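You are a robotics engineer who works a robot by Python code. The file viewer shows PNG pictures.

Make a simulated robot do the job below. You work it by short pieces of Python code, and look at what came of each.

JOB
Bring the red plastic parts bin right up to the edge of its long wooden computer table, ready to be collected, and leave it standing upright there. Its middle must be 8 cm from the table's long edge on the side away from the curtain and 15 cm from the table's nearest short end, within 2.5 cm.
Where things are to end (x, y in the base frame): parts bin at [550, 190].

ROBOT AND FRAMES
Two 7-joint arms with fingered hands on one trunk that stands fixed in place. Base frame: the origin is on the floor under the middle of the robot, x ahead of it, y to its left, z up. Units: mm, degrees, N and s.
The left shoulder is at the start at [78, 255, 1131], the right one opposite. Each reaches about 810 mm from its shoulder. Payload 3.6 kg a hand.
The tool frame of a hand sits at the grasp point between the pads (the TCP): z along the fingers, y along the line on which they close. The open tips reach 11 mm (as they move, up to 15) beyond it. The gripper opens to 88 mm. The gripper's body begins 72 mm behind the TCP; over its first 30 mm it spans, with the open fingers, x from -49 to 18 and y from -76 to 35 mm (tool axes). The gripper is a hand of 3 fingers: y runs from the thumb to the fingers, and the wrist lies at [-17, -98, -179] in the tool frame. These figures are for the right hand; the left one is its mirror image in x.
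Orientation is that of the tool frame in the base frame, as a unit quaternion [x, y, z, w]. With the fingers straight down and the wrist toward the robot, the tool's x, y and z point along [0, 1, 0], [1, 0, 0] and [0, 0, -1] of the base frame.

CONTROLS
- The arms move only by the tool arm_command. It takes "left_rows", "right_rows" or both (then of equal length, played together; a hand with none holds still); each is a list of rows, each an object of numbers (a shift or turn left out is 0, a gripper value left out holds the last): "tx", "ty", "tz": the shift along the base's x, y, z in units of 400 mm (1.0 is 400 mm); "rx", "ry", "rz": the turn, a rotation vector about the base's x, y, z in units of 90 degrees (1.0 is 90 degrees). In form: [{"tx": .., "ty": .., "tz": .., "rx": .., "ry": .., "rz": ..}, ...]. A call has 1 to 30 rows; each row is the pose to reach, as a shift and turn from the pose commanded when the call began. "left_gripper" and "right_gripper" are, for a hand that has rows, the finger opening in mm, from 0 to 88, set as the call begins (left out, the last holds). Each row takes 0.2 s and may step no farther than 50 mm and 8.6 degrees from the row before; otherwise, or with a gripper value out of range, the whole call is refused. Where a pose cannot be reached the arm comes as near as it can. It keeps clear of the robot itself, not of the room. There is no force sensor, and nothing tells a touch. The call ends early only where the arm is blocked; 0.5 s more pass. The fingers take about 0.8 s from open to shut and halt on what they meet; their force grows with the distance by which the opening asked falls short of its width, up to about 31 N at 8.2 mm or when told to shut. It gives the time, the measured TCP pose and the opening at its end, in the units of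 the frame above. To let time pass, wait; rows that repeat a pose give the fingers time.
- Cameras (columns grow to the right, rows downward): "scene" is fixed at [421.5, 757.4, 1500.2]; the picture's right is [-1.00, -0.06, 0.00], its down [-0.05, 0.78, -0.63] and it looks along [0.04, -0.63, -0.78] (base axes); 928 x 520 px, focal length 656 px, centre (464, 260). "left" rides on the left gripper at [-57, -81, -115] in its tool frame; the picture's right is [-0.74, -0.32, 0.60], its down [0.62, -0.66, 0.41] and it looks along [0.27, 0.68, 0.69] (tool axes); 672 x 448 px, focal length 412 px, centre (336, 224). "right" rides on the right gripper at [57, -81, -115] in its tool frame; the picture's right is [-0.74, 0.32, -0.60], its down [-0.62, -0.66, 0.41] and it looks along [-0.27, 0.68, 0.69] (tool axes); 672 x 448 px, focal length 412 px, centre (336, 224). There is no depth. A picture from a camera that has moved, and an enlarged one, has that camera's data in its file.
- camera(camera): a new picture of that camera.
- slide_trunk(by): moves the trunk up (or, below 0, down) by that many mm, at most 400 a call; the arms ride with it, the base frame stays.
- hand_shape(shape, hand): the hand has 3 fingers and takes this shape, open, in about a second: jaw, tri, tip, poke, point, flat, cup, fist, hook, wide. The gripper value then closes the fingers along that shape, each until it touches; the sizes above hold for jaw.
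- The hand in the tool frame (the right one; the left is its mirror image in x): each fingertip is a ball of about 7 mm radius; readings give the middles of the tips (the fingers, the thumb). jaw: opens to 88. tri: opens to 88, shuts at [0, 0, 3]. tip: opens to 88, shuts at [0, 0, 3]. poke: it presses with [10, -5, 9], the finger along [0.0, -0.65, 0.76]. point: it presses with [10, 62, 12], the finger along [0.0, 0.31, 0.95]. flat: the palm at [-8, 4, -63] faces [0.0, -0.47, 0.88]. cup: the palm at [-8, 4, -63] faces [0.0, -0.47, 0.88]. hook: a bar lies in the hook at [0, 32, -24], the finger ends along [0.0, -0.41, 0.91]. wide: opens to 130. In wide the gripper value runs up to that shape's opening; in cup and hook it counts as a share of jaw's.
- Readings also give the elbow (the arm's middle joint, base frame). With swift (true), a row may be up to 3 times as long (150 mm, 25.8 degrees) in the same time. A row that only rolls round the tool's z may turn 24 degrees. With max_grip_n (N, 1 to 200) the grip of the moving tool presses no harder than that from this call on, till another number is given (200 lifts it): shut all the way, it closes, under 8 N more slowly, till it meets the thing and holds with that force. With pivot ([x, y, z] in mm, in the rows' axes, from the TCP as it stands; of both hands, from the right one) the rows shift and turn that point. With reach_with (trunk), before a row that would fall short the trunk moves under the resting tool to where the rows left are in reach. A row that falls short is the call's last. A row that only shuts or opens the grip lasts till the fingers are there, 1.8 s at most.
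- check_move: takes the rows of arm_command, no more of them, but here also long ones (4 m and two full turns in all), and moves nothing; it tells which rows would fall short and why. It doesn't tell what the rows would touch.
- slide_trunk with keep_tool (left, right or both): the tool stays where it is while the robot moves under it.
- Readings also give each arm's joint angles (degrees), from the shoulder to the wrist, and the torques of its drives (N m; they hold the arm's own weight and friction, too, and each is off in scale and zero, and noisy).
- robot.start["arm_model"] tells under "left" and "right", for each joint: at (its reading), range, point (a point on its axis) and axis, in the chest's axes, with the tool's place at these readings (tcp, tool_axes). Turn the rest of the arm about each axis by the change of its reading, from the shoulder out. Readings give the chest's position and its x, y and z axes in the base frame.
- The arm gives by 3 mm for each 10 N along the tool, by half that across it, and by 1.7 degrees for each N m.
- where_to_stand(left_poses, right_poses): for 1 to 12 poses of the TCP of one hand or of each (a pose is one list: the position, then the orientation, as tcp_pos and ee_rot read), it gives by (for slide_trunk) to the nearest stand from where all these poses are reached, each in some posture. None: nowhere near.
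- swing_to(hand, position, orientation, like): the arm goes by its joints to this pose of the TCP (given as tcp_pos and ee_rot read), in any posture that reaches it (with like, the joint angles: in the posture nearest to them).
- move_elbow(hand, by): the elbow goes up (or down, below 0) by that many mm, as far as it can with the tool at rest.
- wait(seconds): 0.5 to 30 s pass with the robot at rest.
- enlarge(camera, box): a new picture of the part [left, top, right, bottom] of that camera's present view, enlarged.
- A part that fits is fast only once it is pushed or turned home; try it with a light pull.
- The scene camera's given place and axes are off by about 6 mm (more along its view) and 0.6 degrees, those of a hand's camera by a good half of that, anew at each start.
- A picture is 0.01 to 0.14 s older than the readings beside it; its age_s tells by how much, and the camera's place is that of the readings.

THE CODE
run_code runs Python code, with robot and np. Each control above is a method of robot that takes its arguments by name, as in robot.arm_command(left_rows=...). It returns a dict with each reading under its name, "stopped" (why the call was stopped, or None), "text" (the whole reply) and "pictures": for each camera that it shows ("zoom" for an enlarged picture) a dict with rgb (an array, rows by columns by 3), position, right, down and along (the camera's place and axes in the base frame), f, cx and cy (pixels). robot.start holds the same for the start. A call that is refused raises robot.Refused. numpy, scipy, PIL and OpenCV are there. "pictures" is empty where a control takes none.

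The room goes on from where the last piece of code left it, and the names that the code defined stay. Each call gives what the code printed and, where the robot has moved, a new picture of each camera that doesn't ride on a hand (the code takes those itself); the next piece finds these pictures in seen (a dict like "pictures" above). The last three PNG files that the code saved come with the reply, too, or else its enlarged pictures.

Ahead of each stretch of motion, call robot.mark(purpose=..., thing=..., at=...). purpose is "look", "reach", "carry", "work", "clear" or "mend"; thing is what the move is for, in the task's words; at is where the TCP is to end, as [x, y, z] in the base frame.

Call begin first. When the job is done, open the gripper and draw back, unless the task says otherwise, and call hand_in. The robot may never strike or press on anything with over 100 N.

Request:
begin()

```text
The code runs in /workdir/runs/start0.
clock: 0.0
left_tcp_pos: [397.3, 411.9, 1044.5]
left_ee_rot: [0.707, 0.707, -0.001, -0.001]
left_width: 87.6
left_shape: jaw
left_fingertips: [[-9.2, 51.4, 2.9], [9.9, 50.1, 3.2], [0.2, -51.5, 1.3]]
left_joint angles: [5.8, 74.2, 35.1, 132.9, 77.1, -93.9, 32.7]
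left_joint torques: [4.04, 14.63, 5.01, -0.39, -0.22, 0.64, -0.03]
left_elbow: [98.3, 557.8, 1059.2]
right_tcp_pos: [407.2, 68.6, 1026.4]
right_ee_rot: [0.707, 0.707, -0.001, -0.001]
right_width: 87.6
right_shape: jaw
right_fingertips: [[10.3, 50.7, 3.0], [-10.3, 51.1, 3.4], [0.4, -51.3, 1.2]]
right_joint angles: [97.5, -1.9, -74.8, 110.8, 56.5, -115.5, 99.6]
right_joint torques: [12.39, -0.1, 5.38, -0.22, -0.42, -0.24, 0.06]
right_elbow: [387.7, -217.3, 1132.3]
trunk travel left (down, up): [-275.0, 482.0]
chest position: [61.6, 2.4, 1132.2]
chest axes: [[0.9881, -0.0002, -0.1538], [0.0, 1.0, -0.0015], [0.1538, 0.0015, 0.9881]]
at 0 s; pictures: scene
```

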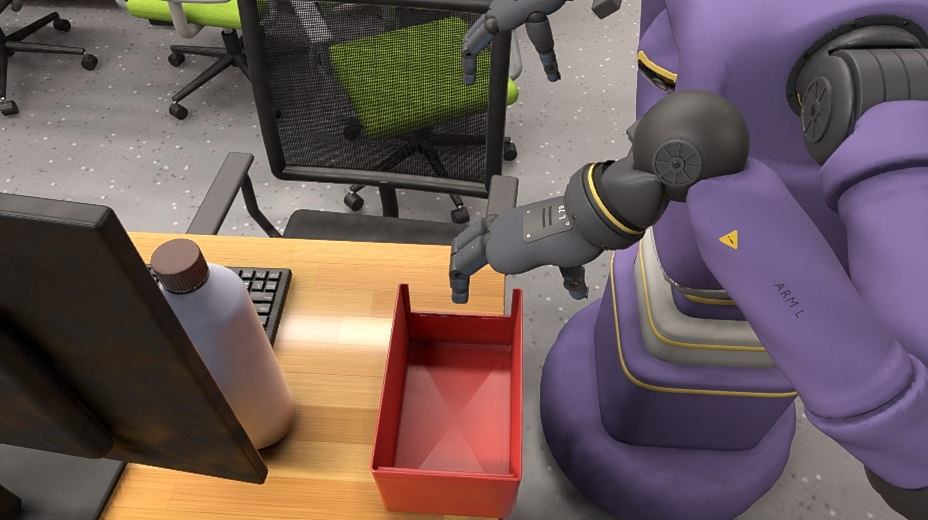

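```python
from PIL import Image
import json
print({k:(v if k not in('pictures','text') else '...') for k,v in robot.start.items()})
P={}
for c in ['scene','left','right']:
    r=robot.camera(camera=c)
    p=r['pictures'][c]; P[c]=p
    print(c,{k:v for k,v in p.items() if k!='rgb'})
    Image.fromarray(p['rgb']).save(f'{c}0.png')
```

```text
{'stopped': None, 'text': '...', 'clock': 0.0, 'left_tcp_pos': [397.3, 411.9, 1044.5], 'left_ee_rot': [0.707, 0.707, -0.001, -0.001], 'left_width': 87.6, 'left_shape': 'jaw', 'left_fingertips': [[-9.2, 51.4, 2.9], [9.9, 50.1, 3.2], [0.2, -51.5, 1.3]], 'left_joint angles': [5.8, 74.2, 35.1, 132.9, 77.1, -93.9, 32.7], 'left_joint torques': [4.04, 14.63, 5.01, -0.39, -0.22, 0.64, -0.03], 'left_elbow': [98.3, 557.8, 1059.2], 'right_tcp_pos': [407.2, 68.6, 1026.4], 'right_ee_rot': [0.707, 0.707, -0.001, -0.001], 'right_width': 87.6, 'right_shape': 'jaw', 'right_fingertips': [[10.3, 50.7, 3.0], [-10.3, 51.1, 3.4], [0.4, -51.3, 1.2]], 'right_joint angles': [97.5, -1.9, -74.8, 110.8, 56.5, -115.5, 99.6], 'right_joint torques': [12.39, -0.1, 5.38, -0.22, -0.42, -0.24, 0.06], 'right_elbow': [387.7, -217.3, 1132.3], 'trunk travel left (down, up)': [-275.0, 482.0], 'chest position': [61.6, 2.4, 1132.2], 'chest axes': [[0.9881, -0.0002, -0.1538], [0.0, 1.0, -0.0015], [0.1538, 0.0015, 0.9881]], 'pictures': '...', 'arm_model': {'left': {'at': [5.82, 74.16, 35.06, 132.9, 77.06, -93.89, 32.75], 'range': [[-66.0, 170.0], [-23.0, 147.0], [-147.0, 147.0], [2.0, 144.0], [-164.0, 164.0], [-115.0, 115.0], [-172.0, 172.0]], 'point': [[16.4, 184.9, 0.8], [16.4, 252.9, 0.9], [19.0, 343.0, -24.4], [47.3, 557.7, -64.9], [112.2, 531.5, 1.8], [216.9, 425.6, 129.0], [256.4, 425.7, 90.7]], 'axis': [[0.0002, -1.0, -0.0015], [0.9945, 0.0001, 0.1045], [-0.0283, -0.9624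, 0.2701], [0.6536, -0.2222, -0.7235], [-0.5348, 0.5408, -0.6492], [-0.3757, -0.8404, -0.3907], [-0.7189, -0.0018, 0.6951]], 'slides': [False, False, False, False, False, False, False], 'tcp': [341.4, 409.3, -32.6], 'tool_axes': [[-0.0004, 1.0, 0.0021], [0.9878, 0.0001, 0.1558], [0.1558, 0.0022, -0.9878]]}, 'right': {'at': [97.51, -1.92, -74.81, 110.78, 56.45, -115.5, 99.62], 'range': [[-66.0, 170.0], [-23.0, 147.0], [-147.0, 147.0], [2.0, 144.0], [-164.0, 164.0], [-115.0, 115.0], [-172.0, 172.0]], 'point': [[16.5, -188.3, 0.2], [16.5, -256.3, 0.1], [109.2, -253.2, 12.6], [323.5, -217.7, 49.3], [311.7, -124.9, 73.4], [230.5, 49.3, 111.1], [270.1, 49.4, 72.9]], 'axis': [[0.0002, -1.0, -0.0015], [0.1337, 0.0015, -0.991], [0.9905, 0.0336, 0.1337], [-0.1203, -0.2633, 0.9572], [-0.4143, 0.8895, 0.1926], [0.6854, 0.1657, 0.7091], [0.7188, 0.0014, -0.6952]], 'slides': [False, False, False, False, False, False, False], 'tcp': [355.0, 66.4, -50.4], 'tool_axes': [[0.0, 1.0, 0.002], [0.9878, -0.0003, 0.1557], [0.1557, 0.002, -0.9878]]}}}
scene {'position': array([ 421.5,  757.4, 1500.2]), 'right': array([-0.9981, -0.0609,  0.    ]), 'down': array([-0.0473,  0.7751, -0.6301]), 'along': array([ 0.0384, -0.6289, -0.7765]), 'f': 656.4, 'cx': 464.0, 'cy': 260.0, 'age_s': 0.112}
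left {'position': array([ 316.9,  355.1, 1160.5]), 'right': array([-0.318 , -0.7358, -0.5979]), 'down': array([-0.6659,  0.6222, -0.4116]), 'along': array([ 0.6749,  0.2672, -0.6879]), 'f': 411.9, 'cx': 336.0, 'cy': 224.0, 'age_s': 0.024}
right {'position': array([ 327.3,  127.7, 1142. ]), 'right': array([ 0.3187, -0.7332,  0.6007]), 'down': array([-0.6662, -0.624 , -0.4083]), 'along': array([ 0.6742, -0.27  , -0.6874]), 'f': 411.9, 'cx': 336.0, 'cy': 224.0, 'age_s': 0.033}
at 0 s; pictures: scene0.png, left0.png, right0.png
```

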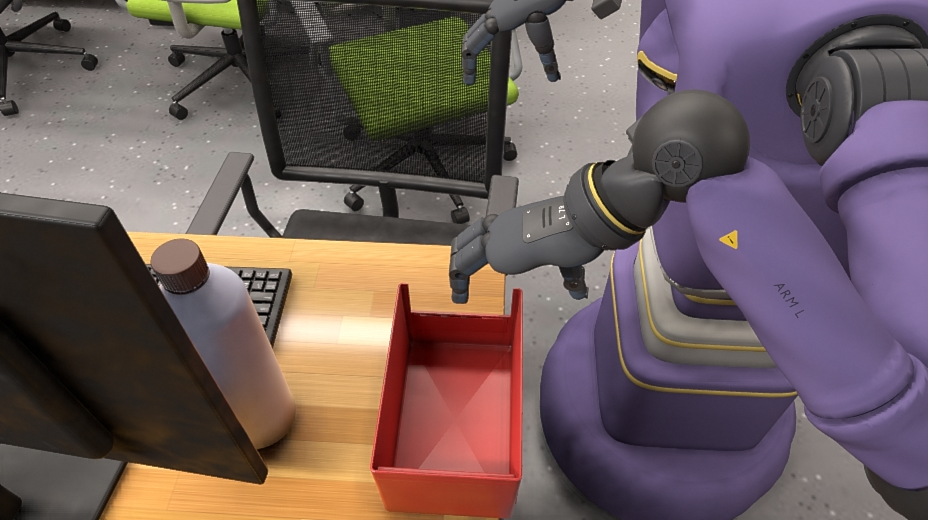

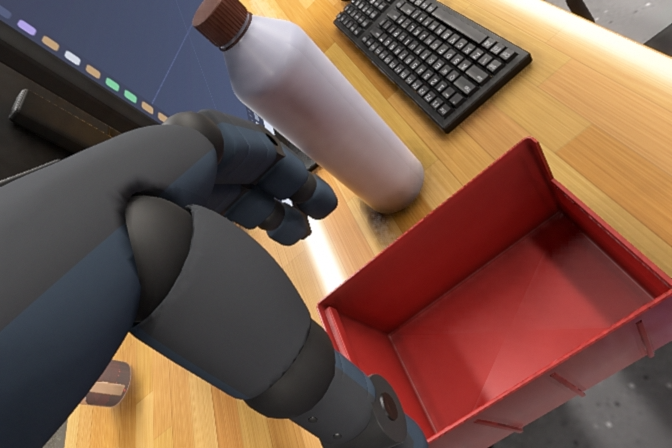

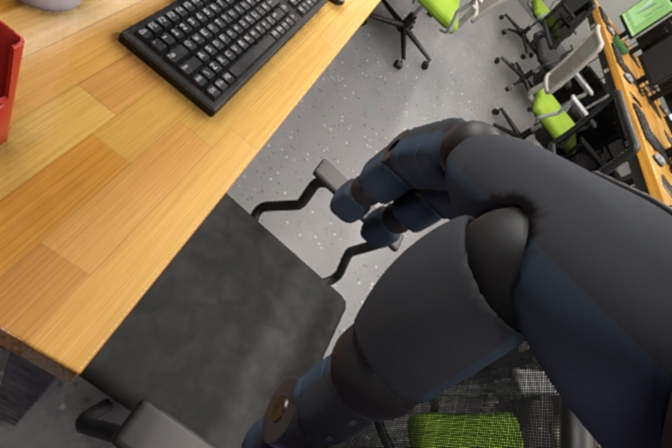

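```python
Z={}
def zoom(c,box,name):
    r=robot.enlarge(camera=c,box=box); p=r['pictures']['zoom']; Z[name]=p
    print(name,p['rgb'].shape,{k:v for k,v in p.items() if k!='rgb'})
    Image.fromarray(p['rgb']).save(name+'.png')
zoom('scene',[330,220,570,520],'zs')
zoom('left',[300,110,672,448],'zl')
zoom('right',[0,224,336,448],'zr')
```

```text
zs (520, 928, 3) {'position': array([ 421.5,  757.4, 1500.2]), 'right': array([-0.9981, -0.0609,  0.    ]), 'down': array([-0.0473,  0.7751, -0.6301]), 'along': array([ 0.0384, -0.6289, -0.7765]), 'f': 1137.7, 'cx': 488.3, 'cy': 69.3, 'age_s': 0.112}
zl (448, 672, 3) {'position': array([ 316.9,  355.1, 1160.5]), 'right': array([-0.318 , -0.7358, -0.5979]), 'down': array([-0.6659,  0.6222, -0.4116]), 'along': array([ 0.6749,  0.2672, -0.6879]), 'f': 546.0, 'cx': 226.7, 'cy': 151.1, 'age_s': 0.024}
zr (448, 672, 3) {'position': array([ 327.3,  127.7, 1142. ]), 'right': array([ 0.3187, -0.7332,  0.6007]), 'down': array([-0.6662, -0.624 , -0.4083]), 'along': array([ 0.6742, -0.27  , -0.6874]), 'f': 823.8, 'cx': 672.0, 'cy': 0.0, 'age_s': 0.033}
at 0 s; pictures: zs.png, zl.png, zr.png
```

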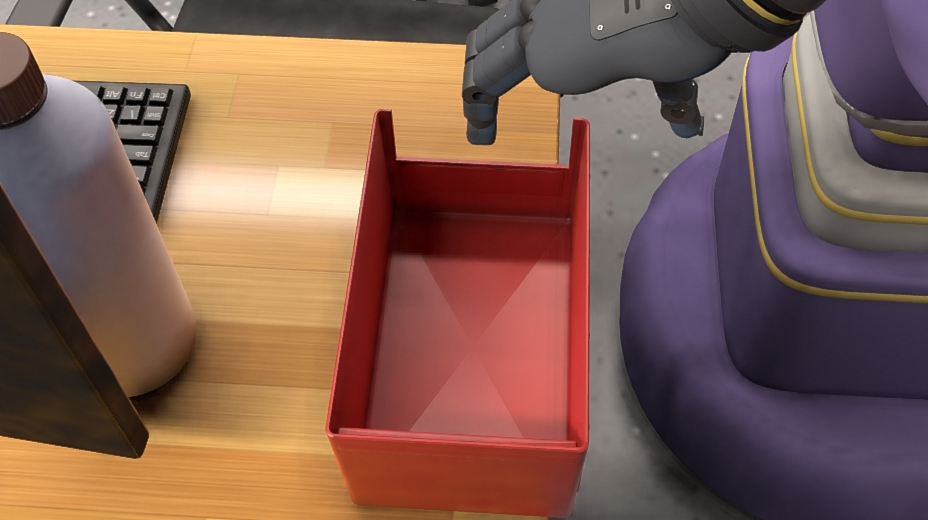

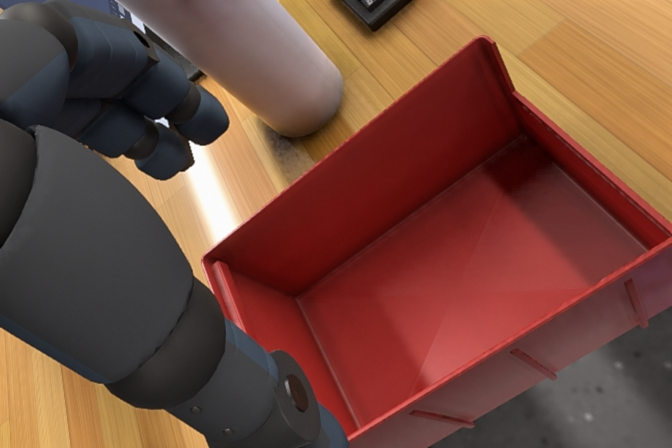

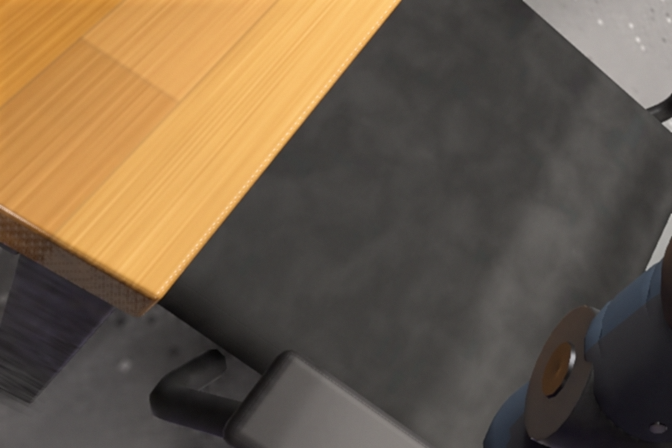

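```python
def ray(p,u,v):
    d=p['along']+p['right']*(u-p['cx'])/p['f']+p['down']*(v-p['cy'])/p['f']
    return np.array(p['position'],float),d/np.linalg.norm(d)
def tri(*obs):
    A=np.zeros((3,3));b=np.zeros(3);R=[]
    for p,u,v in obs:
        o,d=ray(p,u,v);M=np.eye(3)-np.outer(d,d);A+=M;b+=M@o;R.append((o,M))
    x=np.linalg.solve(A,b)
    return x.round(1),[round(float(np.linalg.norm(M@(x-o))),1) for o,M in R]
def onz(p,u,v,z):
    o,d=ray(p,u,v);return (o+d*(z-o[2])/d[2]).round(1)
def proj(p,x):
    d=np.array(x,float)-p['position'];z=d@p['along']
    return np.array([p['cx']+p['f']*(d@p['right'])/z,p['cy']+p['f']*(d@p['down'])/z]).round(1)
S,L,R_=P['scene'],P['left'],P['right'];zs,zl,zr=Z['zs'],Z['zl'],Z['zr']
print('far rim front',tri((zs,382,112),(zl,485,37)))
print('far rim back',tri((zs,329,433),(zl,204,259)))
print('far lip',tri((zs,396,161),(zl,515,93)))
print('floor front far',tri((zs,394,210),(zl,526,135)))
print('kbd corner near table edge',tri((S,291,269),(L,531,56),(R_,211,113)))
print('kbd corner 2',tri((L,446,131),(R_,119,37)))
for z in (700,720,740,760):
    print(z,'corner',onz(zr,157,298,z),'edge',onz(R_,380,0,z),onz(zr,0,205,z),'scene long',onz(S,130,232,z),onz(S,450,245,z),'short',onz(zs,559,95,z),onz(zs,557,160,z),onz(zs,548,518,z), 'L',onz(L,545,0,z),onz(L,672,58,z))
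```

```text
far rim front (array([525.2, 290.8, 877.6]), [4.1, 4.1])
far rim back (array([528. , 517.5, 874.6]), [2.5, 2.5])
far lip (array([519.5, 290.9, 818.2]), [3.8, 3.8])
floor front far (array([524.2, 294.6, 755.3]), [3.0, 3.0])
kbd corner near table edge (array([706.6, 189.6, 762.6]), [2.6, 3.4, 1.7])
kbd corner 2 (array([713.1, 317.7, 754.1]), [1.8, 1.8])
700 corner [412.7 114.1 700. ] edge [1506.7  117.8  700. ] [413.2 187.4 700. ] scene long [1006.8   83.9  700. ] [485.3  79.8 700. ] short [396.5 134.9 700. ] [396.7 204.9 700. ] [396.  502.6 700. ] L [842.3  88.4 700. ] [628.8  88.9 700. ]
720 corner [408.9 114.7 720. ] edge [1453.4  118.3  720. ] [409.3 184.7 720. ] scene long [992.2 100.7 720. ] [483.7  96.8 720. ] short [397.1 150.4 720. ] [397.3 218.7 720. ] [396.7 509.  720. ] L [819.5 100.  720. ] [615.2 100.4 720. ]
740 corner [405.  115.3 740. ] edge [1400.   118.7  740. ] [405.4 182.  740. ] scene long [977.5 117.5 740. ] [482.1 113.7 740. ] short [397.8 166.  740. ] [397.9 232.6 740. ] [397.3 515.3 740. ] L [796.7 111.5 740. ] [601.7 112.  740. ]
760 corner [401.1 115.9 760. ] edge [1346.6  119.2  760. ] [401.5 179.3 760. ] scene long [962.9 134.4 760. ] [480.5 130.6 760. ] short [398.4 181.5 760. ] [398.5 246.4 760. ] [397.9 521.7 760. ] L [773.9 123.1 760. ] [588.1 123.6 760. ]
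at 0 s; pictures: none, as the robot has not moved
```

```python
for z in (870,876,882):
    print(z,'scene rim', [onz(zs,*q,z)[:2] for q in [(378,112),(586,121),(589,447),(327,433)]])
    print('   left near rim',[onz(zl,*q,z)[:2] for q in [(350,440),(500,350),(672,243)]],'far',[onz(zl,*q,z)[:2] for q in [(485,36),(203,259)]])
print('bottom back',onz(zs,353,502,747),onz(zs,568,516,747))
print('bottle cap',tri((S,176,256),(L,215,8)))
print('bottle base', onz(S,262,415,760), onz(L,392,185,760))
print('monitor lower corner',tri((S,264,482),(L,318,167)))
zoom('left',[480,240,672,448],'zl2')
zoom('right',[0,0,150,170],'zr2')
zoom('scene',[0,170,330,520],'zs2')
```

```text
870 scene rim [array([526.6, 289.6]), array([382.8, 288.6]), array([379.5, 516.4]), array([527.7, 517.4])]
   left near rim [array([386.9, 475.2]), array([386.7, 387.2]), array([387.7, 301.9])] far [array([535.4, 285.4]), array([534.6, 520.1])]
876 scene rim [array([525.6, 294.1]), array([383.2, 293.1]), array([379.9, 518.7]), array([526.7, 519.6])]
   left near rim [array([385.4, 472.7]), array([385.2, 386.5]), array([386.3, 303. ])] far [array([530.9, 286.9]), array([530.1, 516.7])]
882 scene rim [array([524.6, 298.5]), array([383.5, 297.5]), array([380.3, 521. ]), array([525.7, 521.9])]
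   left near rim [array([384. , 470.2]), array([383.8, 385.9]), array([384.8, 304.1])] far [array([526.4, 288.3]), array([525.6, 513.3])]
bottom back [524.6 515.1 747. ] [384.7 515.5 747. ]
bottle cap (array([ 694.6,  409.2, 1059.2]), [1.5, 1.5])
bottle base [689.  415.7 760. ] [697.9 414.5 760. ]
monitor lower corner (array([665.8, 489.7, 852.2]), [45.1, 45.1])
zl2 (448, 672, 3) {'position': array([ 316.9,  355.1, 1160.5]), 'right': array([-0.318 , -0.7358, -0.5979]), 'down': array([-0.6659,  0.6222, -0.4116]), 'along': array([ 0.6749,  0.2672, -0.6879]), 'f': 887.2, 'cx': -51.7, 'cy': -34.5, 'age_s': 0.024}
zr2 (448, 672, 3) {'position': array([ 327.3,  127.7, 1142. ]), 'right': array([ 0.3187, -0.7332,  0.6007]), 'down': array([-0.6662, -0.624 , -0.4083]), 'along': array([ 0.6742, -0.27  , -0.6874]), 'f': 1085.5, 'cx': 885.5, 'cy': 590.3, 'age_s': 0.033}
zs2 (520, 928, 3) {'position': array([ 421.5,  757.4, 1500.2]), 'right': array([-0.9981, -0.0609,  0.    ]), 'down': array([-0.0473,  0.7751, -0.6301]), 'along': array([ 0.0384, -0.6289, -0.7765]), 'f': 975.2, 'cx': 689.4, 'cy': 133.7, 'age_s': 0.112}
at 0 s; pictures: zl2.png, zr2.png, zs2.png
```

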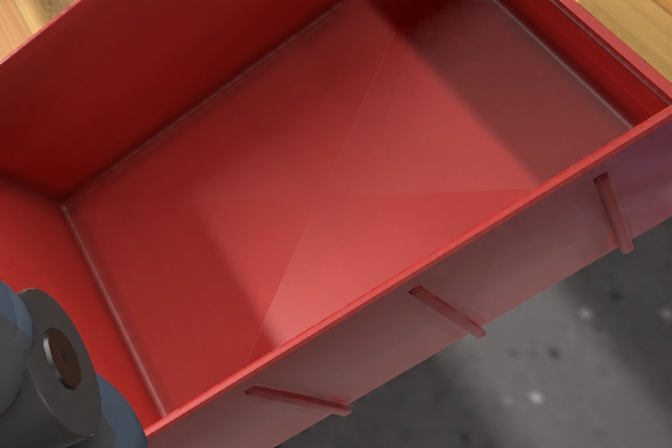

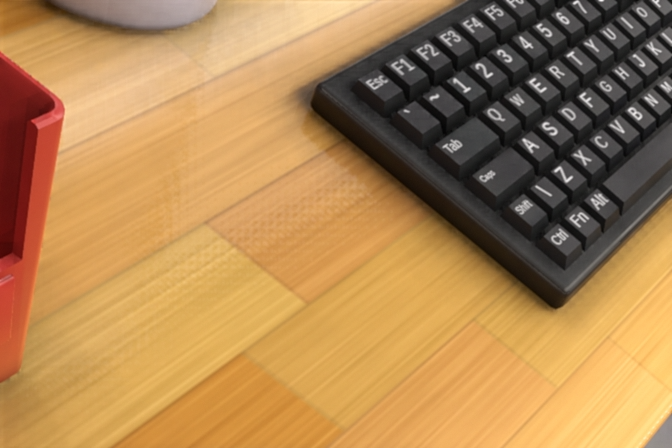

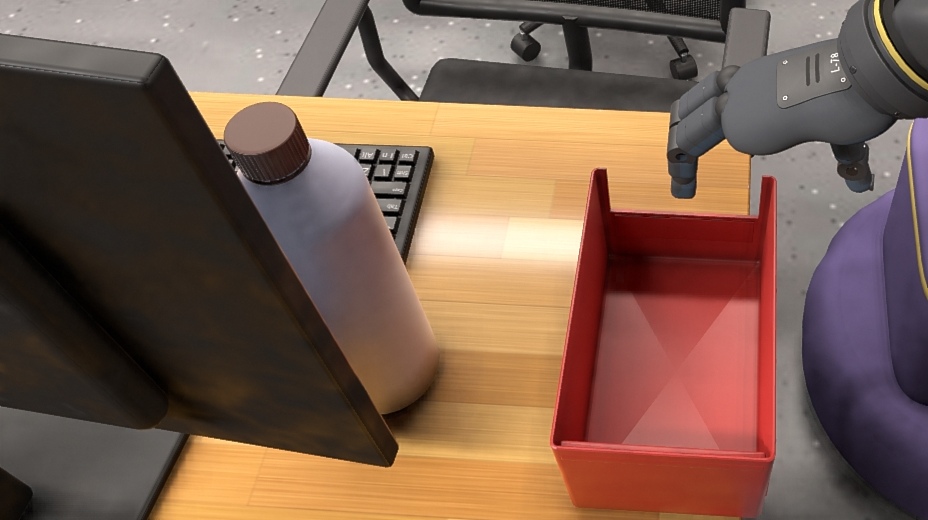

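```python
def onx(p,u,v,x):
    o,d=ray(p,u,v);return (o+d*(x-o[0])/d[0]).round(1)
zl2=Z['zl2'];zr2=Z['zr2']
for q in [(250,391),(350,408),(414,290),(483,333),(600,177),(628,250)]:
    print(onx(zl2,*q,382))
print('front far top corner',tri((zs,380,112),(zl,487,37),(zr2,55,108)))
print('far lip',tri((zs,396,161),(zl,515,93),(zr2,14,256)))
print('bottom front far',onz(zr2,18,372,747),onx(zr2,18,372,527))
print('kbd', onz(zr2,560,307,750),onz(zr2,312,106,750))
# check own fingertips as calibration of the scene camera
from scipy.spatial.transform import Rotation as Rot
st=robot.start
for h in ('left','right'):
    Rm=Rot.from_quat(st[h+'_ee_rot']).as_matrix()
    print(h,[proj(S,np.array(st[h+'_tcp_pos'])+Rm@np.array(t)) for t in st[h+'_fingertips']])
def rows_from(p0,R0,poses):
    out=[]
    for p,Rr in poses:
        d=(np.array(p)-p0)/400; rv=(Rr*R0.inv()).as_rotvec(degrees=True)/90
        out.append(dict(tx=float(d[0]),ty=float(d[1]),tz=float(d[2]),rx=float(rv[0]),ry=float(rv[1]),rz=float(rv[2])))
    return out
p0=np.array(st['left_tcp_pos']);R0=Rot.from_quat(st['left_ee_rot'])
Rz=lambda a:Rot.from_euler('z',a,degrees=True)
poses=[([385,410,900],R0),([385,410,850],R0),([385,410,880],R0),([450,330,880],Rz(-45)*R0),([550,262,880],Rz(-90)*R0),([550,262,850],Rz(-90)*R0),([530,290,980],Rz(-90)*R0)]
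print(robot.check_move(left_rows=rows_from(p0,R0,poses))['text'])
```

```text
[382.  438.1 874. ]
[382.  435.1 779.4]
[382.  381.8 876.8]
[382.  380.7 778. ]
[382.  326.3 878.2]
[382.  326.1 778.4]
front far top corner (array([528.6, 287.3, 872.3]), [4.7, 3.1, 1.7])
far lip (array([521.4, 288.8, 814.8]), [4.8, 3.3, 1.7])
bottom front far [528.7 288.4 747. ] [527.  287.  750.4]
kbd [714.9 185.8 750. ] [710.  316.3 750. ]
left [array([457.7, 274.5]), array([457.8, 292.2]), array([575.4, 287.5])]
right [array([468.1,  73.3]), array([468.7,  63.6]), array([552.2,  70. ])]
every row is in reach
left fingertips at the last pose, as now bent (base frame): [[519.0, 239.0, 979.0], [539.0, 239.0, 979.0], [529.0, 341.0, 981.0]]
at 0 s; pictures: scene
```

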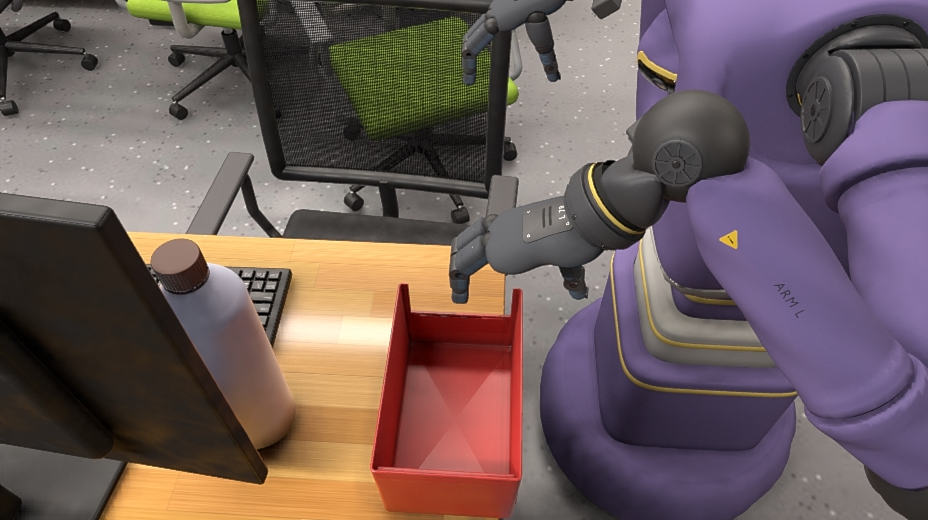

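```python
def ease(n):
    t=np.arange(1,n+1)/n
    return 0.5-0.5*np.cos(np.pi*t)
def show(r):
    print({k:r[k] for k in ('stopped','clock','left_tcp_pos','left_ee_rot','left_width','left_joint angles','left_joint torques','left_elbow','left_fingertips','chest position')})
def snap(c,name):
    p=robot.camera(camera=c)['pictures'][c];Image.fromarray(p['rgb']).save(name+'.png');P[name]=p;return p
G=np.array([386.5,411,842])
robot.mark(purpose='reach',thing='red plastic parts bin',at=G.tolist())
poses=[]
for s in ease(8):
    p=p0+(G-p0)*np.array([min(1,s*1.5),min(1,s*1.5),s]); poses.append((p,R0))
r=robot.arm_command(left_rows=rows_from(p0,R0,poses),left_gripper=56)
show(r); cmd_p,cmd_R=G.copy(),R0
snap('left','l1');snap('right','r1')
```

```text
{'stopped': None, 'clock': 2.6, 'left_tcp_pos': [385.9, 410.0, 842.0], 'left_ee_rot': [0.707, 0.707, -0.001, 0.0], 'left_width': 57.3, 'left_joint angles': [-15.8, 46.9, 25.1, 133.9, 45.1, -76.0, 17.9], 'left_joint torques': [1.89, 11.59, 4.42, 3.84, -0.09, 0.64, 0.05], 'left_elbow': [16.2, 491.8, 935.8], 'left_fingertips': [[-10.4, 34.8, 3.1], [9.4, 36.1, 3.3], [-0.3, -36.1, 2.6]], 'chest position': [61.3, 2.2, 1132.2]}
at 3 s; pictures: scene, l1.png, r1.png
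```

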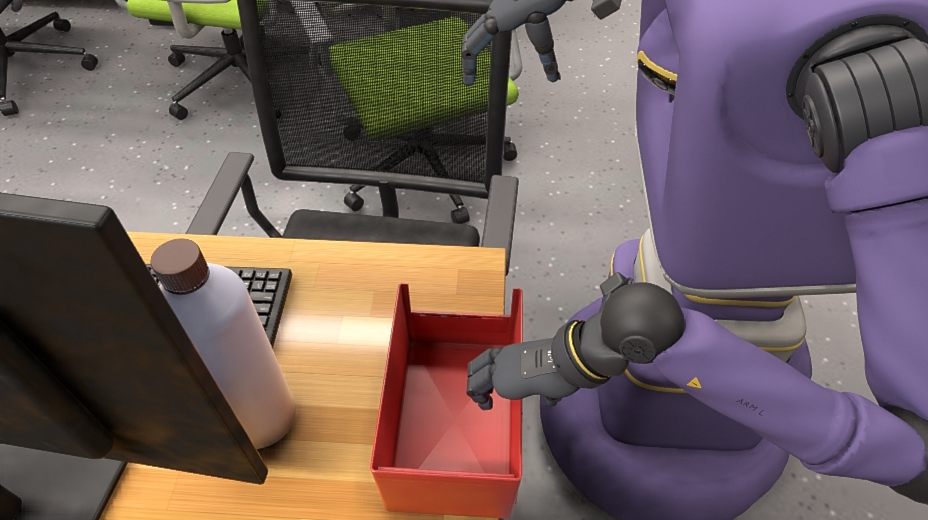

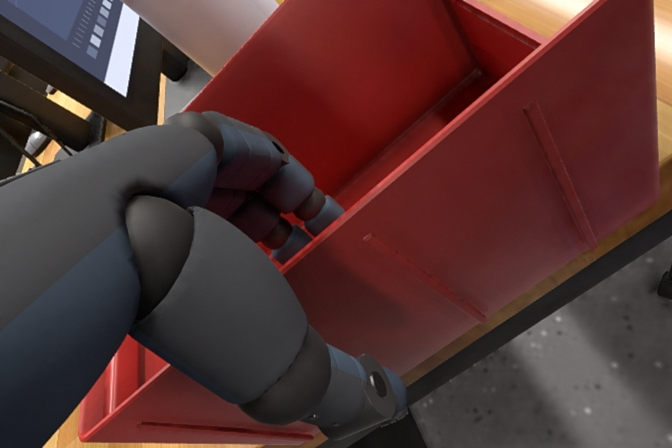

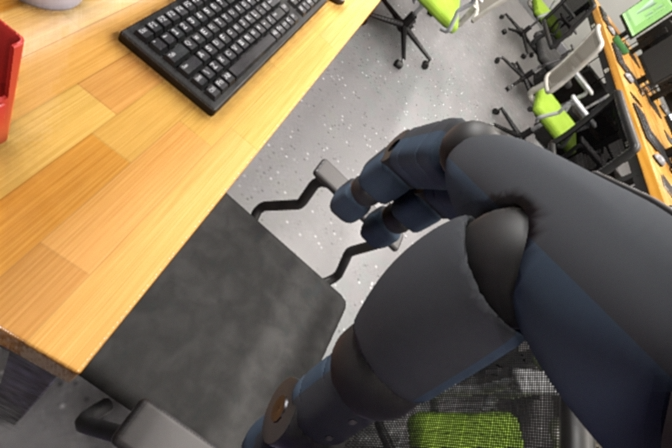

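```python
l1=P['l1']
print('rib1 top',tri((zl2,600,177),(l1,529,106)),'bot',tri((zl2,628,250),(l1,592,246)))
print('rib2 top',tri((zl2,414,290),(l1,367,237)),'bot',tri((zl2,483,333),(l1,484,319)))
print('rib3 top',tri((zl2,250,391),(l1,142,425)),'bot',tri((zl2,350,408),(l1,312,437)))
print('rim back near',tri((zs,589,447),(l1,81,438)))
for q in [(283,270),(450,130),(600,2),(110,412)]: print(onx(l1,*q,385))
print('table corner',onz(S,505,248,747), tri((S,505,248),(zr,157,298)))
zoom('scene',[420,270,620,440],'zs3')
```

```text
rib1 top (array([385.3, 324.3, 863.1]), [0.5, 0.5]) bot (array([384.3, 324.6, 764. ]), [0.4, 0.4])
rib2 top (array([385.4, 382.6, 862.8]), [0.5, 0.5]) bot (array([384.8, 381.4, 762.2]), [0.3, 0.3])
rib3 top (array([364.4, 435.6, 900.6]), [12.6, 12.6]) bot (array([358.1, 424.1, 854.3]), [12.0, 12.0])
rim back near (array([383.3, 516.7, 875.2]), [3.8, 3.8])
[385.  406.4 876.3]
[385. 344. 876.]
[385.  300.4 876.4]
[385.  492.7 877.8]
table corner [398.8 120.5 747. ] (array([401.4, 116.2, 743.4]), [2.9, 2.9])
zs3 (520, 928, 3) {'position': array([ 421.5,  757.4, 1500.2]), 'right': array([-0.9981, -0.0609,  0.    ]), 'down': array([-0.0473,  0.7751, -0.6301]), 'along': array([ 0.0384, -0.6289, -0.7765]), 'f': 2007.8, 'cx': 292.7, 'cy': -30.6, 'age_s': 0.063}
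at 3 s; pictures: zs3.png
```

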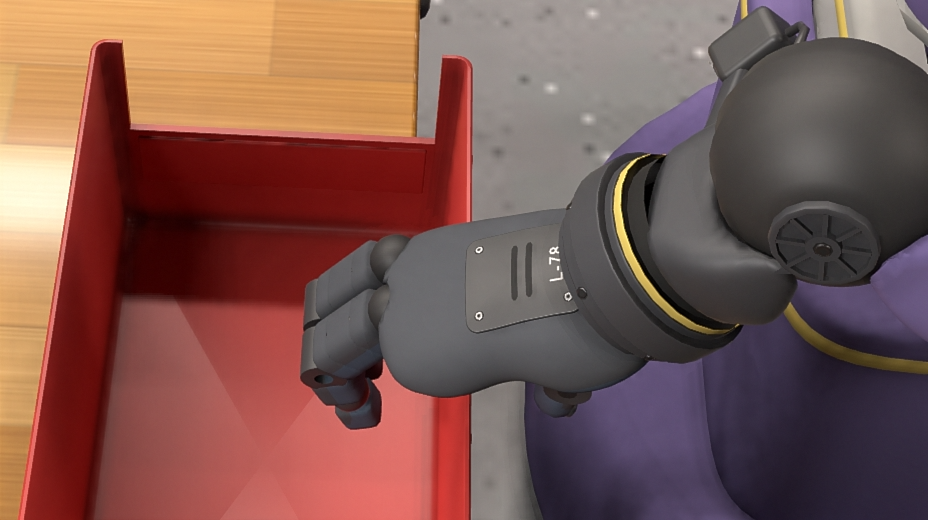

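```python
print(onx(l1,142,425,385),onx(l1,312,437,385),onx(l1,81,438,385))
r=robot.arm_command(left_rows=[dict(tx=0)],left_gripper=0)
show(r)
snap('left','l2');zoom('scene',[330,220,620,520],'zs4')
```

```text
[385.  499.5 860.9] [385.  497.4 759.5] [385.  511.8 877.3]
{'stopped': None, 'clock': 5.3, 'left_tcp_pos': [386.8, 410.5, 841.5], 'left_ee_rot': [0.707, 0.707, -0.002, -0.001], 'left_width': 0.1, 'left_joint angles': [-15.8, 46.9, 25.0, 133.8, 45.1, -76.0, 17.9], 'left_joint torques': [2.14, 10.5, 4.98, 4.18, -0.21, 0.94, -0.04], 'left_elbow': [16.2, 491.8, 935.8], 'left_fingertips': [[-9.8, 4.3, 3.1], [10.0, 3.5, 3.5], [0.2, -8.5, 2.6]], 'chest position': [61.5, 2.3, 1132.1]}
zs4 (520, 928, 3) {'position': array([ 421.5,  757.4, 1500.2]), 'right': array([-0.9981, -0.0609,  0.    ]), 'down': array([-0.0473,  0.7751, -0.6301]), 'along': array([ 0.0384, -0.6289, -0.7765]), 'f': 1137.7, 'cx': 444.9, 'cy': 69.3, 'age_s': 0.094}
at 5 s; pictures: scene, l2.png, zs4.png
```

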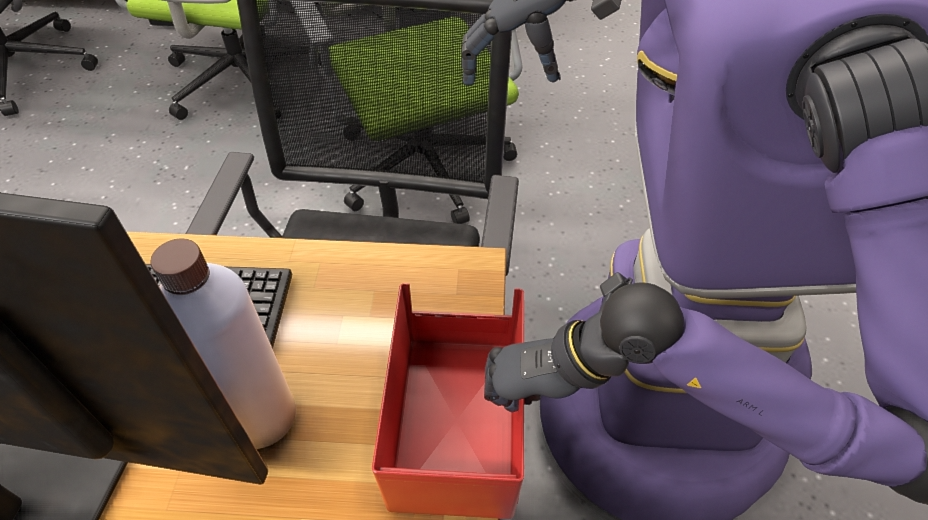

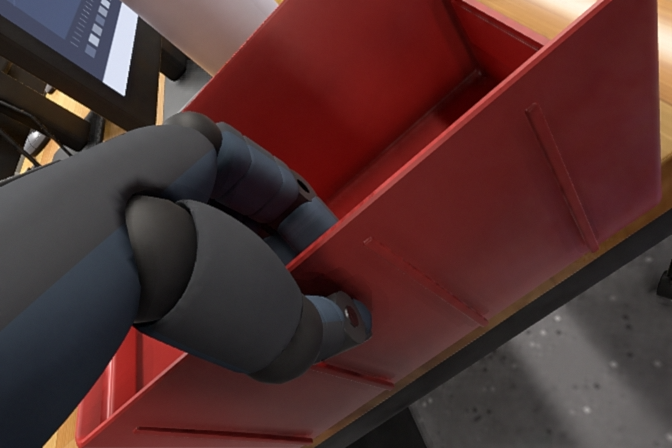

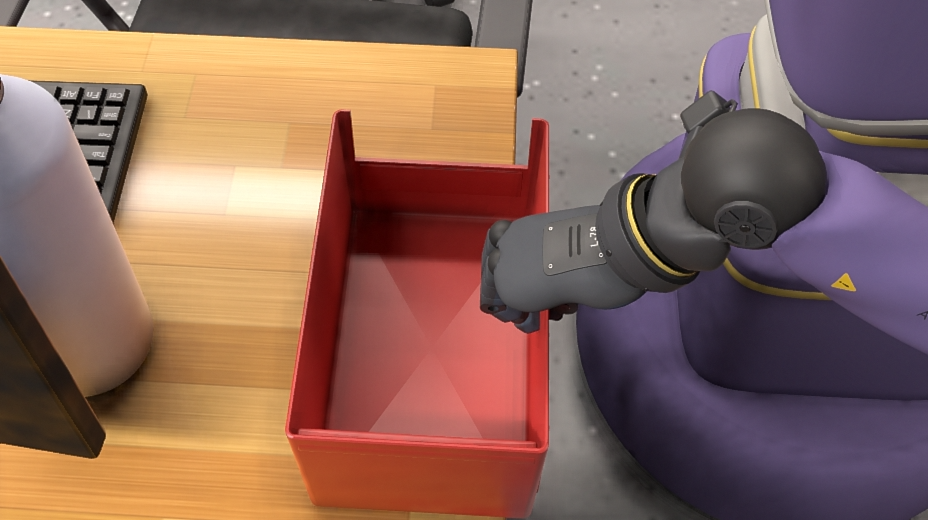

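```python
T=np.array([561,261.5,842])
robot.mark(purpose='carry',thing='red plastic parts bin',at=T.tolist())
up=cmd_p+np.array([0,0,30])
r=robot.arm_command(left_rows=rows_from(cmd_p,cmd_R,[(cmd_p+(up-cmd_p)*s,cmd_R) for s in ease(4)]))
cmd_p=up;show(r)
snap('left','l3');snap('right','r3');zoom('scene',[330,220,620,520],'zs5')
```

```text
{'stopped': None, 'clock': 6.6, 'left_tcp_pos': [384.2, 410.9, 875.3], 'left_ee_rot': [0.707, 0.707, -0.002, -0.001], 'left_width': 0.1, 'left_joint angles': [-13.8, 49.8, 28.3, 136.2, 49.4, -80.8, 20.2], 'left_joint torques': [3.44, 12.58, 4.83, 4.06, -0.13, 0.87, 0.08], 'left_elbow': [29.9, 500.2, 945.0], 'left_fingertips': [[-10.7, 3.4, 4.3], [10.5, 3.8, 4.2], [0.0, -7.6, 1.5]], 'chest position': [61.5, 2.4, 1132.2]}
zs5 (520, 928, 3) {'position': array([ 421.5,  757.4, 1500.2]), 'right': array([-0.9981, -0.0609,  0.    ]), 'down': array([-0.0473,  0.7751, -0.6301]), 'along': array([ 0.0384, -0.6289, -0.7765]), 'f': 1137.7, 'cx': 444.9, 'cy': 69.3, 'age_s': 0.076}
at 7 s; pictures: scene, l3.png, r3.png, zs5.png
```

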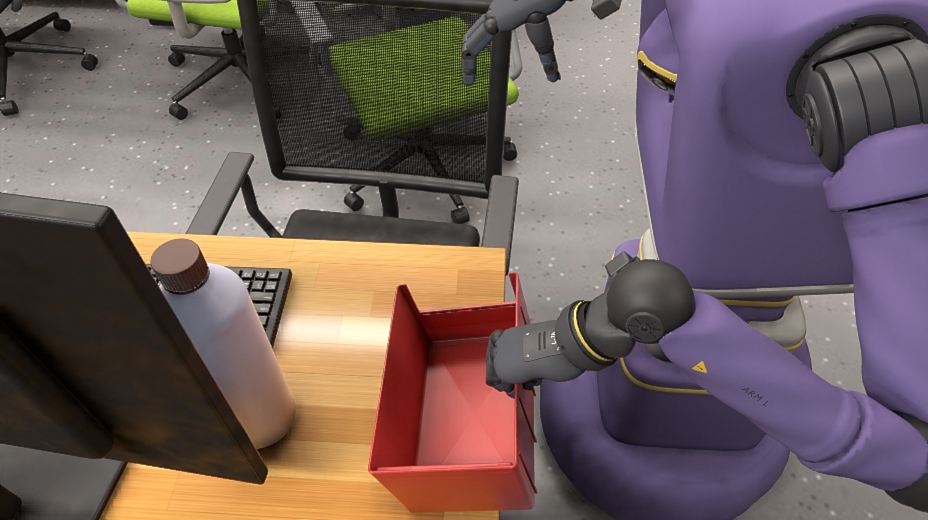

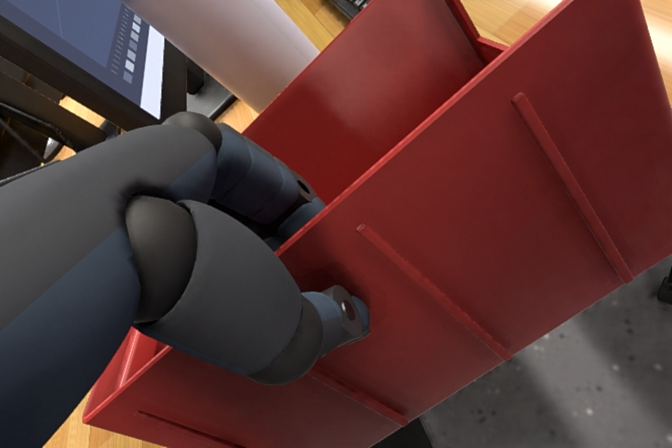

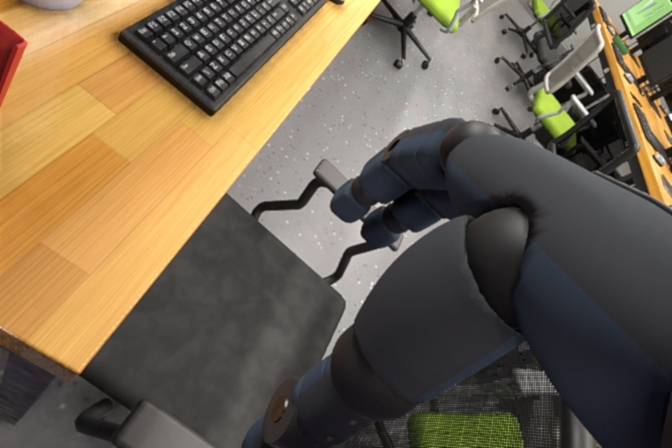

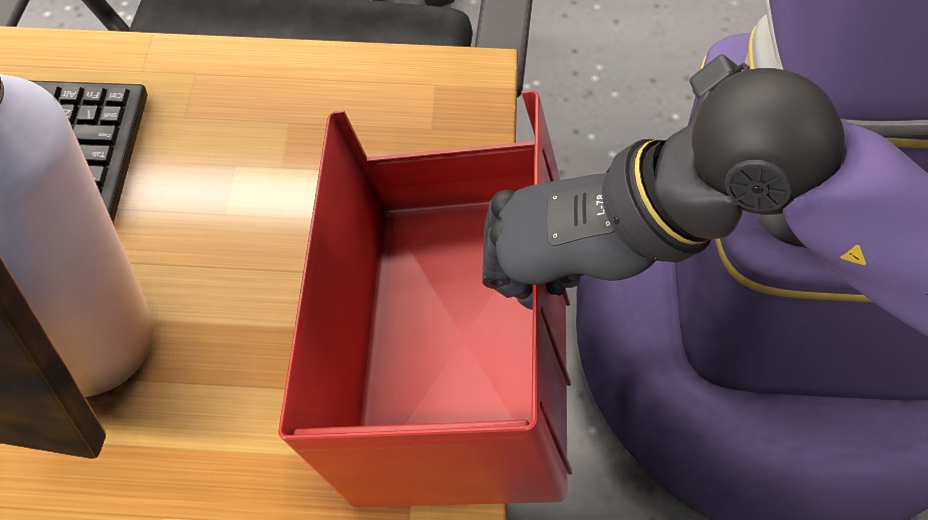

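```python
def seg(i,a,b):
    t=np.clip((i-a)/(b-a),0,1);return 0.5-0.5*np.cos(np.pi*t)
off=np.array([69,-10,0.]);C0=np.array([386.5,411,0])+off;C1=np.array([551,192.5,0])
n=22;poses=[]
for i in range(1,n+1):
    c=np.array([C0[0]+(C1[0]-C0[0])*seg(i,3,21),C0[1]+(C1[1]-C0[1])*seg(i,0,21),0])
    Ry=Rz(-90*seg(i,2,21))
    p=c-Ry.apply(off);p[2]=872-27*seg(i,0,6)-3*seg(i,19,22)
    poses.append((p,Ry*R0))
    cs=np.array([c+Ry.apply([a*72,b*115,0]) for a in(-1,1) for b in(-1,1)])
    q=Ry.inv().apply(np.array([693,412,0])-c);d=np.linalg.norm(np.maximum(np.abs(q[:2])-[72,115],0))-50
    w=p+(Ry*R0).apply([17,-98,-179])
    print(i,p.round(0),'bottle',round(d),'xmax',cs[:,0].max().round(),'ymin',cs[:,1].min().round(),'wrist',w.round())
rows=rows_from(cmd_p,cmd_R,poses)
print(robot.check_move(left_rows=rows)['text'])
```

```text
1 [386. 410. 870.] bottle 116 xmax 528.0 ymin 285.0 wrist [ 289.  427. 1049.]
2 [386. 406. 865.] bottle 116 xmax 528.0 ymin 281.0 wrist [ 289.  423. 1045.]
3 [387. 401. 858.] bottle 115 xmax 529.0 ymin 275.0 wrist [ 289.  419. 1038.]
4 [388. 396. 852.] bottle 113 xmax 533.0 ymin 265.0 wrist [ 291.  417. 1031.]
5 [391. 390. 847.] bottle 108 xmax 541.0 ymin 252.0 wrist [ 295.  416. 1026.]
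6 [395. 383. 845.] bottle 98 xmax 552.0 ymin 236.0 wrist [ 302.  416. 1024.]
7 [402. 376. 845.] bottle 81 xmax 565.0 ymin 219.0 wrist [ 312.  417. 1024.]
8 [411. 368. 845.] bottle 63 xmax 580.0 ymin 202.0 wrist [ 326.  418. 1024.]
9 [422. 360. 845.] bottle 50 xmax 596.0 ymin 185.0 wrist [ 343.  419. 1024.]
10 [435. 351. 845.] bottle 47 xmax 611.0 ymin 169.0 wrist [ 364.  420. 1024.]
11 [450. 342. 845.] bottle 58 xmax 625.0 ymin 155.0 wrist [ 388.  419. 1024.]
12 [465. 332. 845.] bottle 69 xmax 637.0 ymin 144.0 wrist [ 414.  416. 1024.]
13 [481. 321. 845.] bottle 71 xmax 647.0 ymin 135.0 wrist [ 441.  412. 1024.]
14 [497. 311. 845.] bottle 65 xmax 655.0 ymin 128.0 wrist [ 468.  405. 1024.]
15 [512. 300. 845.] bottle 60 xmax 660.0 ymin 124.0 wrist [ 494.  397. 1024.]
16 [526. 290. 845.] bottle 64 xmax 663.0 ymin 122.0 wrist [ 518.  388. 1024.]
17 [538. 280. 845.] bottle 73 xmax 665.0 ymin 121.0 wrist [ 539.  379. 1024.]
18 [548. 272. 845.] bottle 83 xmax 666.0 ymin 120.0 wrist [ 556.  371. 1024.]
19 [555. 266. 845.] bottle 92 xmax 666.0 ymin 120.0 wrist [ 568.  365. 1024.]
20 [560. 263. 844.] bottle 98 xmax 666.0 ymin 120.0 wrist [ 575.  360. 1024.]
21 [561. 262. 843.] bottle 100 xmax 666.0 ymin 120.0 wrist [ 578.  359. 1022.]
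22 [561. 262. 842.] bottle 100 xmax 666.0 ymin 120.0 wrist [ 578.  359. 1021.]
every row is in reach
left fingertips at the last pose, as now bent (base frame): [[550.0, 257.0, 840.0], [570.0, 257.0, 840.0], [560.0, 268.0, 843.0]]
at 7 s; pictures: scene
```

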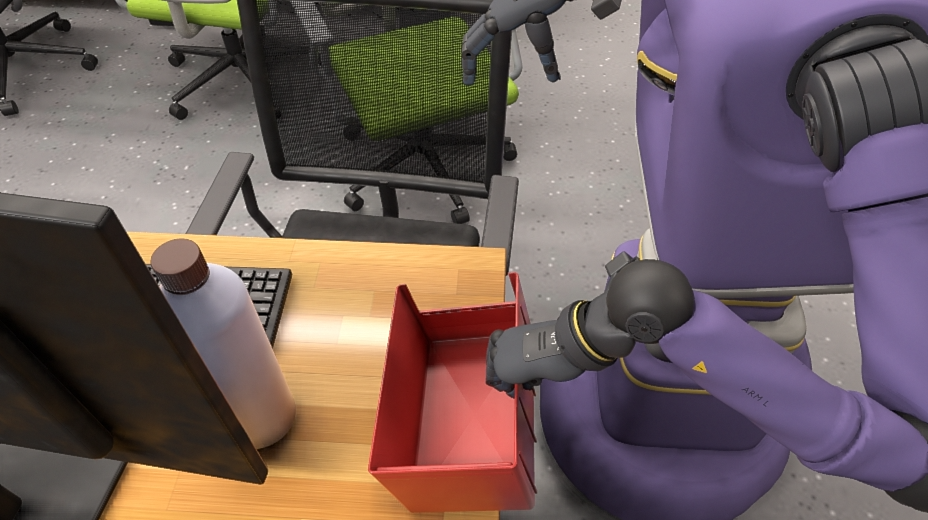

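```python
r=robot.arm_command(left_rows=rows)
cmd_p,cmd_R=poses[-1];show(r)
snap('left','l4');snap('right','r4');zoom('scene',[230,130,570,360],'zs6')
```

```text
{'stopped': None, 'clock': 11.1, 'left_tcp_pos': [561.2, 260.5, 844.1], 'left_ee_rot': [1.0, -0.001, 0.002, -0.002], 'left_width': 0.1, 'left_joint angles': [56.6, 33.3, -31.2, 73.6, 81.8, -93.1, -68.6], 'left_joint torques': [12.12, 4.21, 4.58, 4.25, 0.45, 0.31, 0.0], 'left_elbow': [294.2, 412.8, 966.0], 'left_fingertips': [[-9.9, 3.1, 2.9], [9.7, 3.4, 2.7], [-0.7, -8.9, 1.9]], 'chest position': [61.9, 1.2, 1131.7]}
zs6 (520, 928, 3) {'position': array([ 421.5,  757.4, 1500.2]), 'right': array([-0.9981, -0.0609,  0.    ]), 'down': array([-0.0473,  0.7751, -0.6301]), 'along': array([ 0.0384, -0.6289, -0.7765]), 'f': 1484.0, 'cx': 608.7, 'cy': 293.9, 'age_s': 0.095}
at 11 s; pictures: scene, l4.png, r4.png, zs6.png
```

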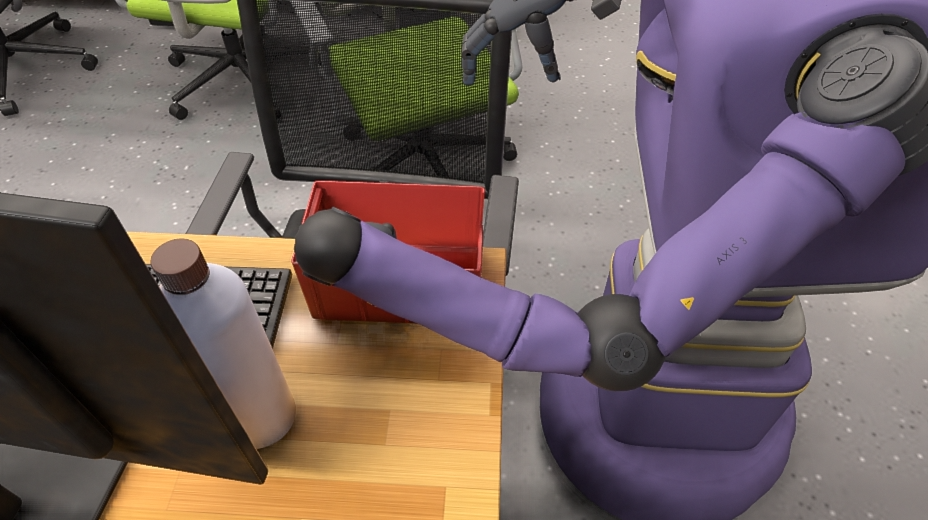

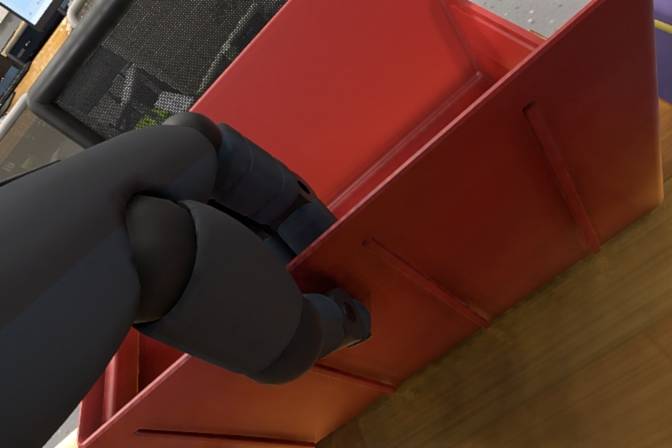

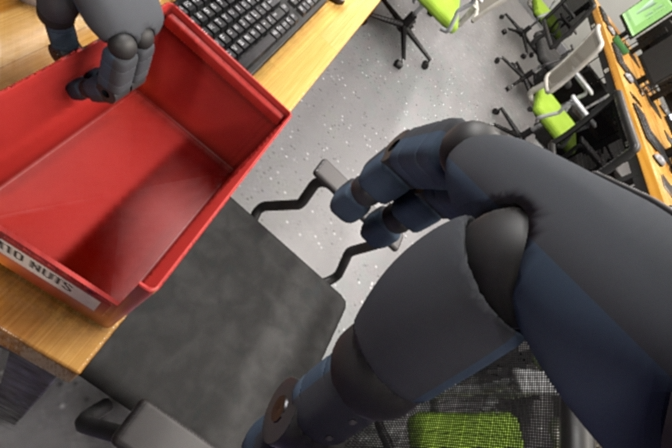

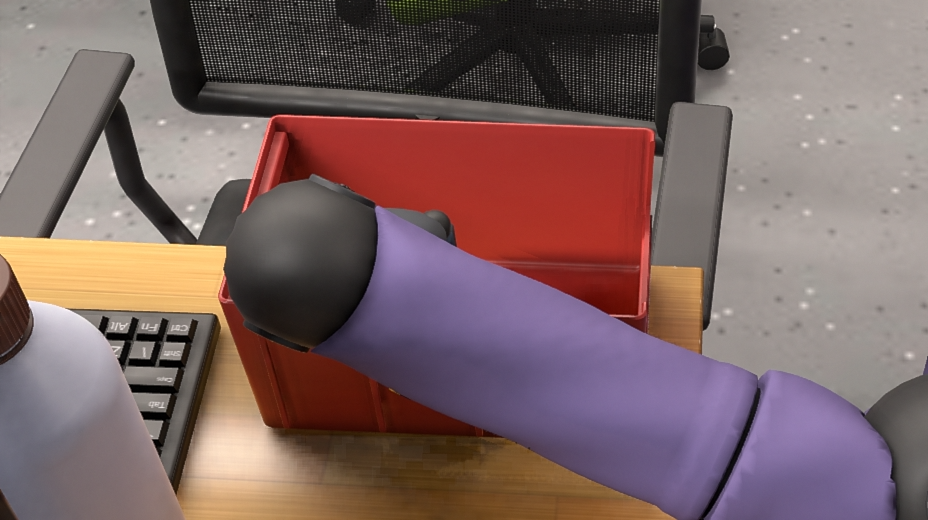

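```python
zs6=Z['zs6'];r4=P['r4']
print('rim scene',[onz(zs6,*q,876)[:2] for q in [(273,116),(655,128),(219,300),(647,319)]])
print('rim right',[onz(r4,*q,876)[:2] for q in [(292,114),(152,292),(170,3)]])
print('tri',tri((zs6,273,116),(r4,292,114)),tri((zs6,655,128),(r4,152,292)))
print('bottom',onz(r4,108,326,747),onz(zs6,266,427,747))
print('table corner',onz(zs6,702,267,747),onz(r4,79,373,747))
Rm=cmd_R
back=[(cmd_p+np.array([0,0,70]),cmd_R),(cmd_p+np.array([-60,50,150]),Rz(20)*cmd_R),(np.array([420,380,1030]),Rz(60)*cmd_R)]
print(robot.check_move(left_rows=rows_from(cmd_p,cmd_R,back))['text'])
zoom('right',[0,200,224,400],'zr4')
```

```text
rim scene [array([661.8, 126.9]), array([432.6, 123.1]), array([662.1, 268.9]), array([430.9, 267.8])]
rim right [array([665.5, 117.2]), array([436.9, 115.8]), array([664.8, 262.2])]
tri (array([666. , 118.8, 871.9]), [3.3, 3.3]) (array([435.4, 116.7, 872. ]), [3.2, 3.2])
bottom [444.5 120.9 747. ] [660.8 264.3 747. ]
table corner [398.4 120.7 747. ] [403.7 115.  747. ]
every row is in reach
left fingertips at the last pose, as now bent (base frame): [[416.0, 369.0, 1029.0], [427.0, 386.0, 1029.0], [411.0, 384.0, 1030.0]]
zr4 (448, 672, 3) {'position': array([ 327.6,  127.9, 1141.8]), 'right': array([ 0.3192, -0.7325,  0.6012]), 'down': array([-0.6666, -0.6245, -0.407 ]), 'along': array([ 0.6736, -0.2708, -0.6876]), 'f': 922.7, 'cx': 752.6, 'cy': 53.8, 'age_s': 0.016}
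at 11 s; pictures: scene, zr4.png
```

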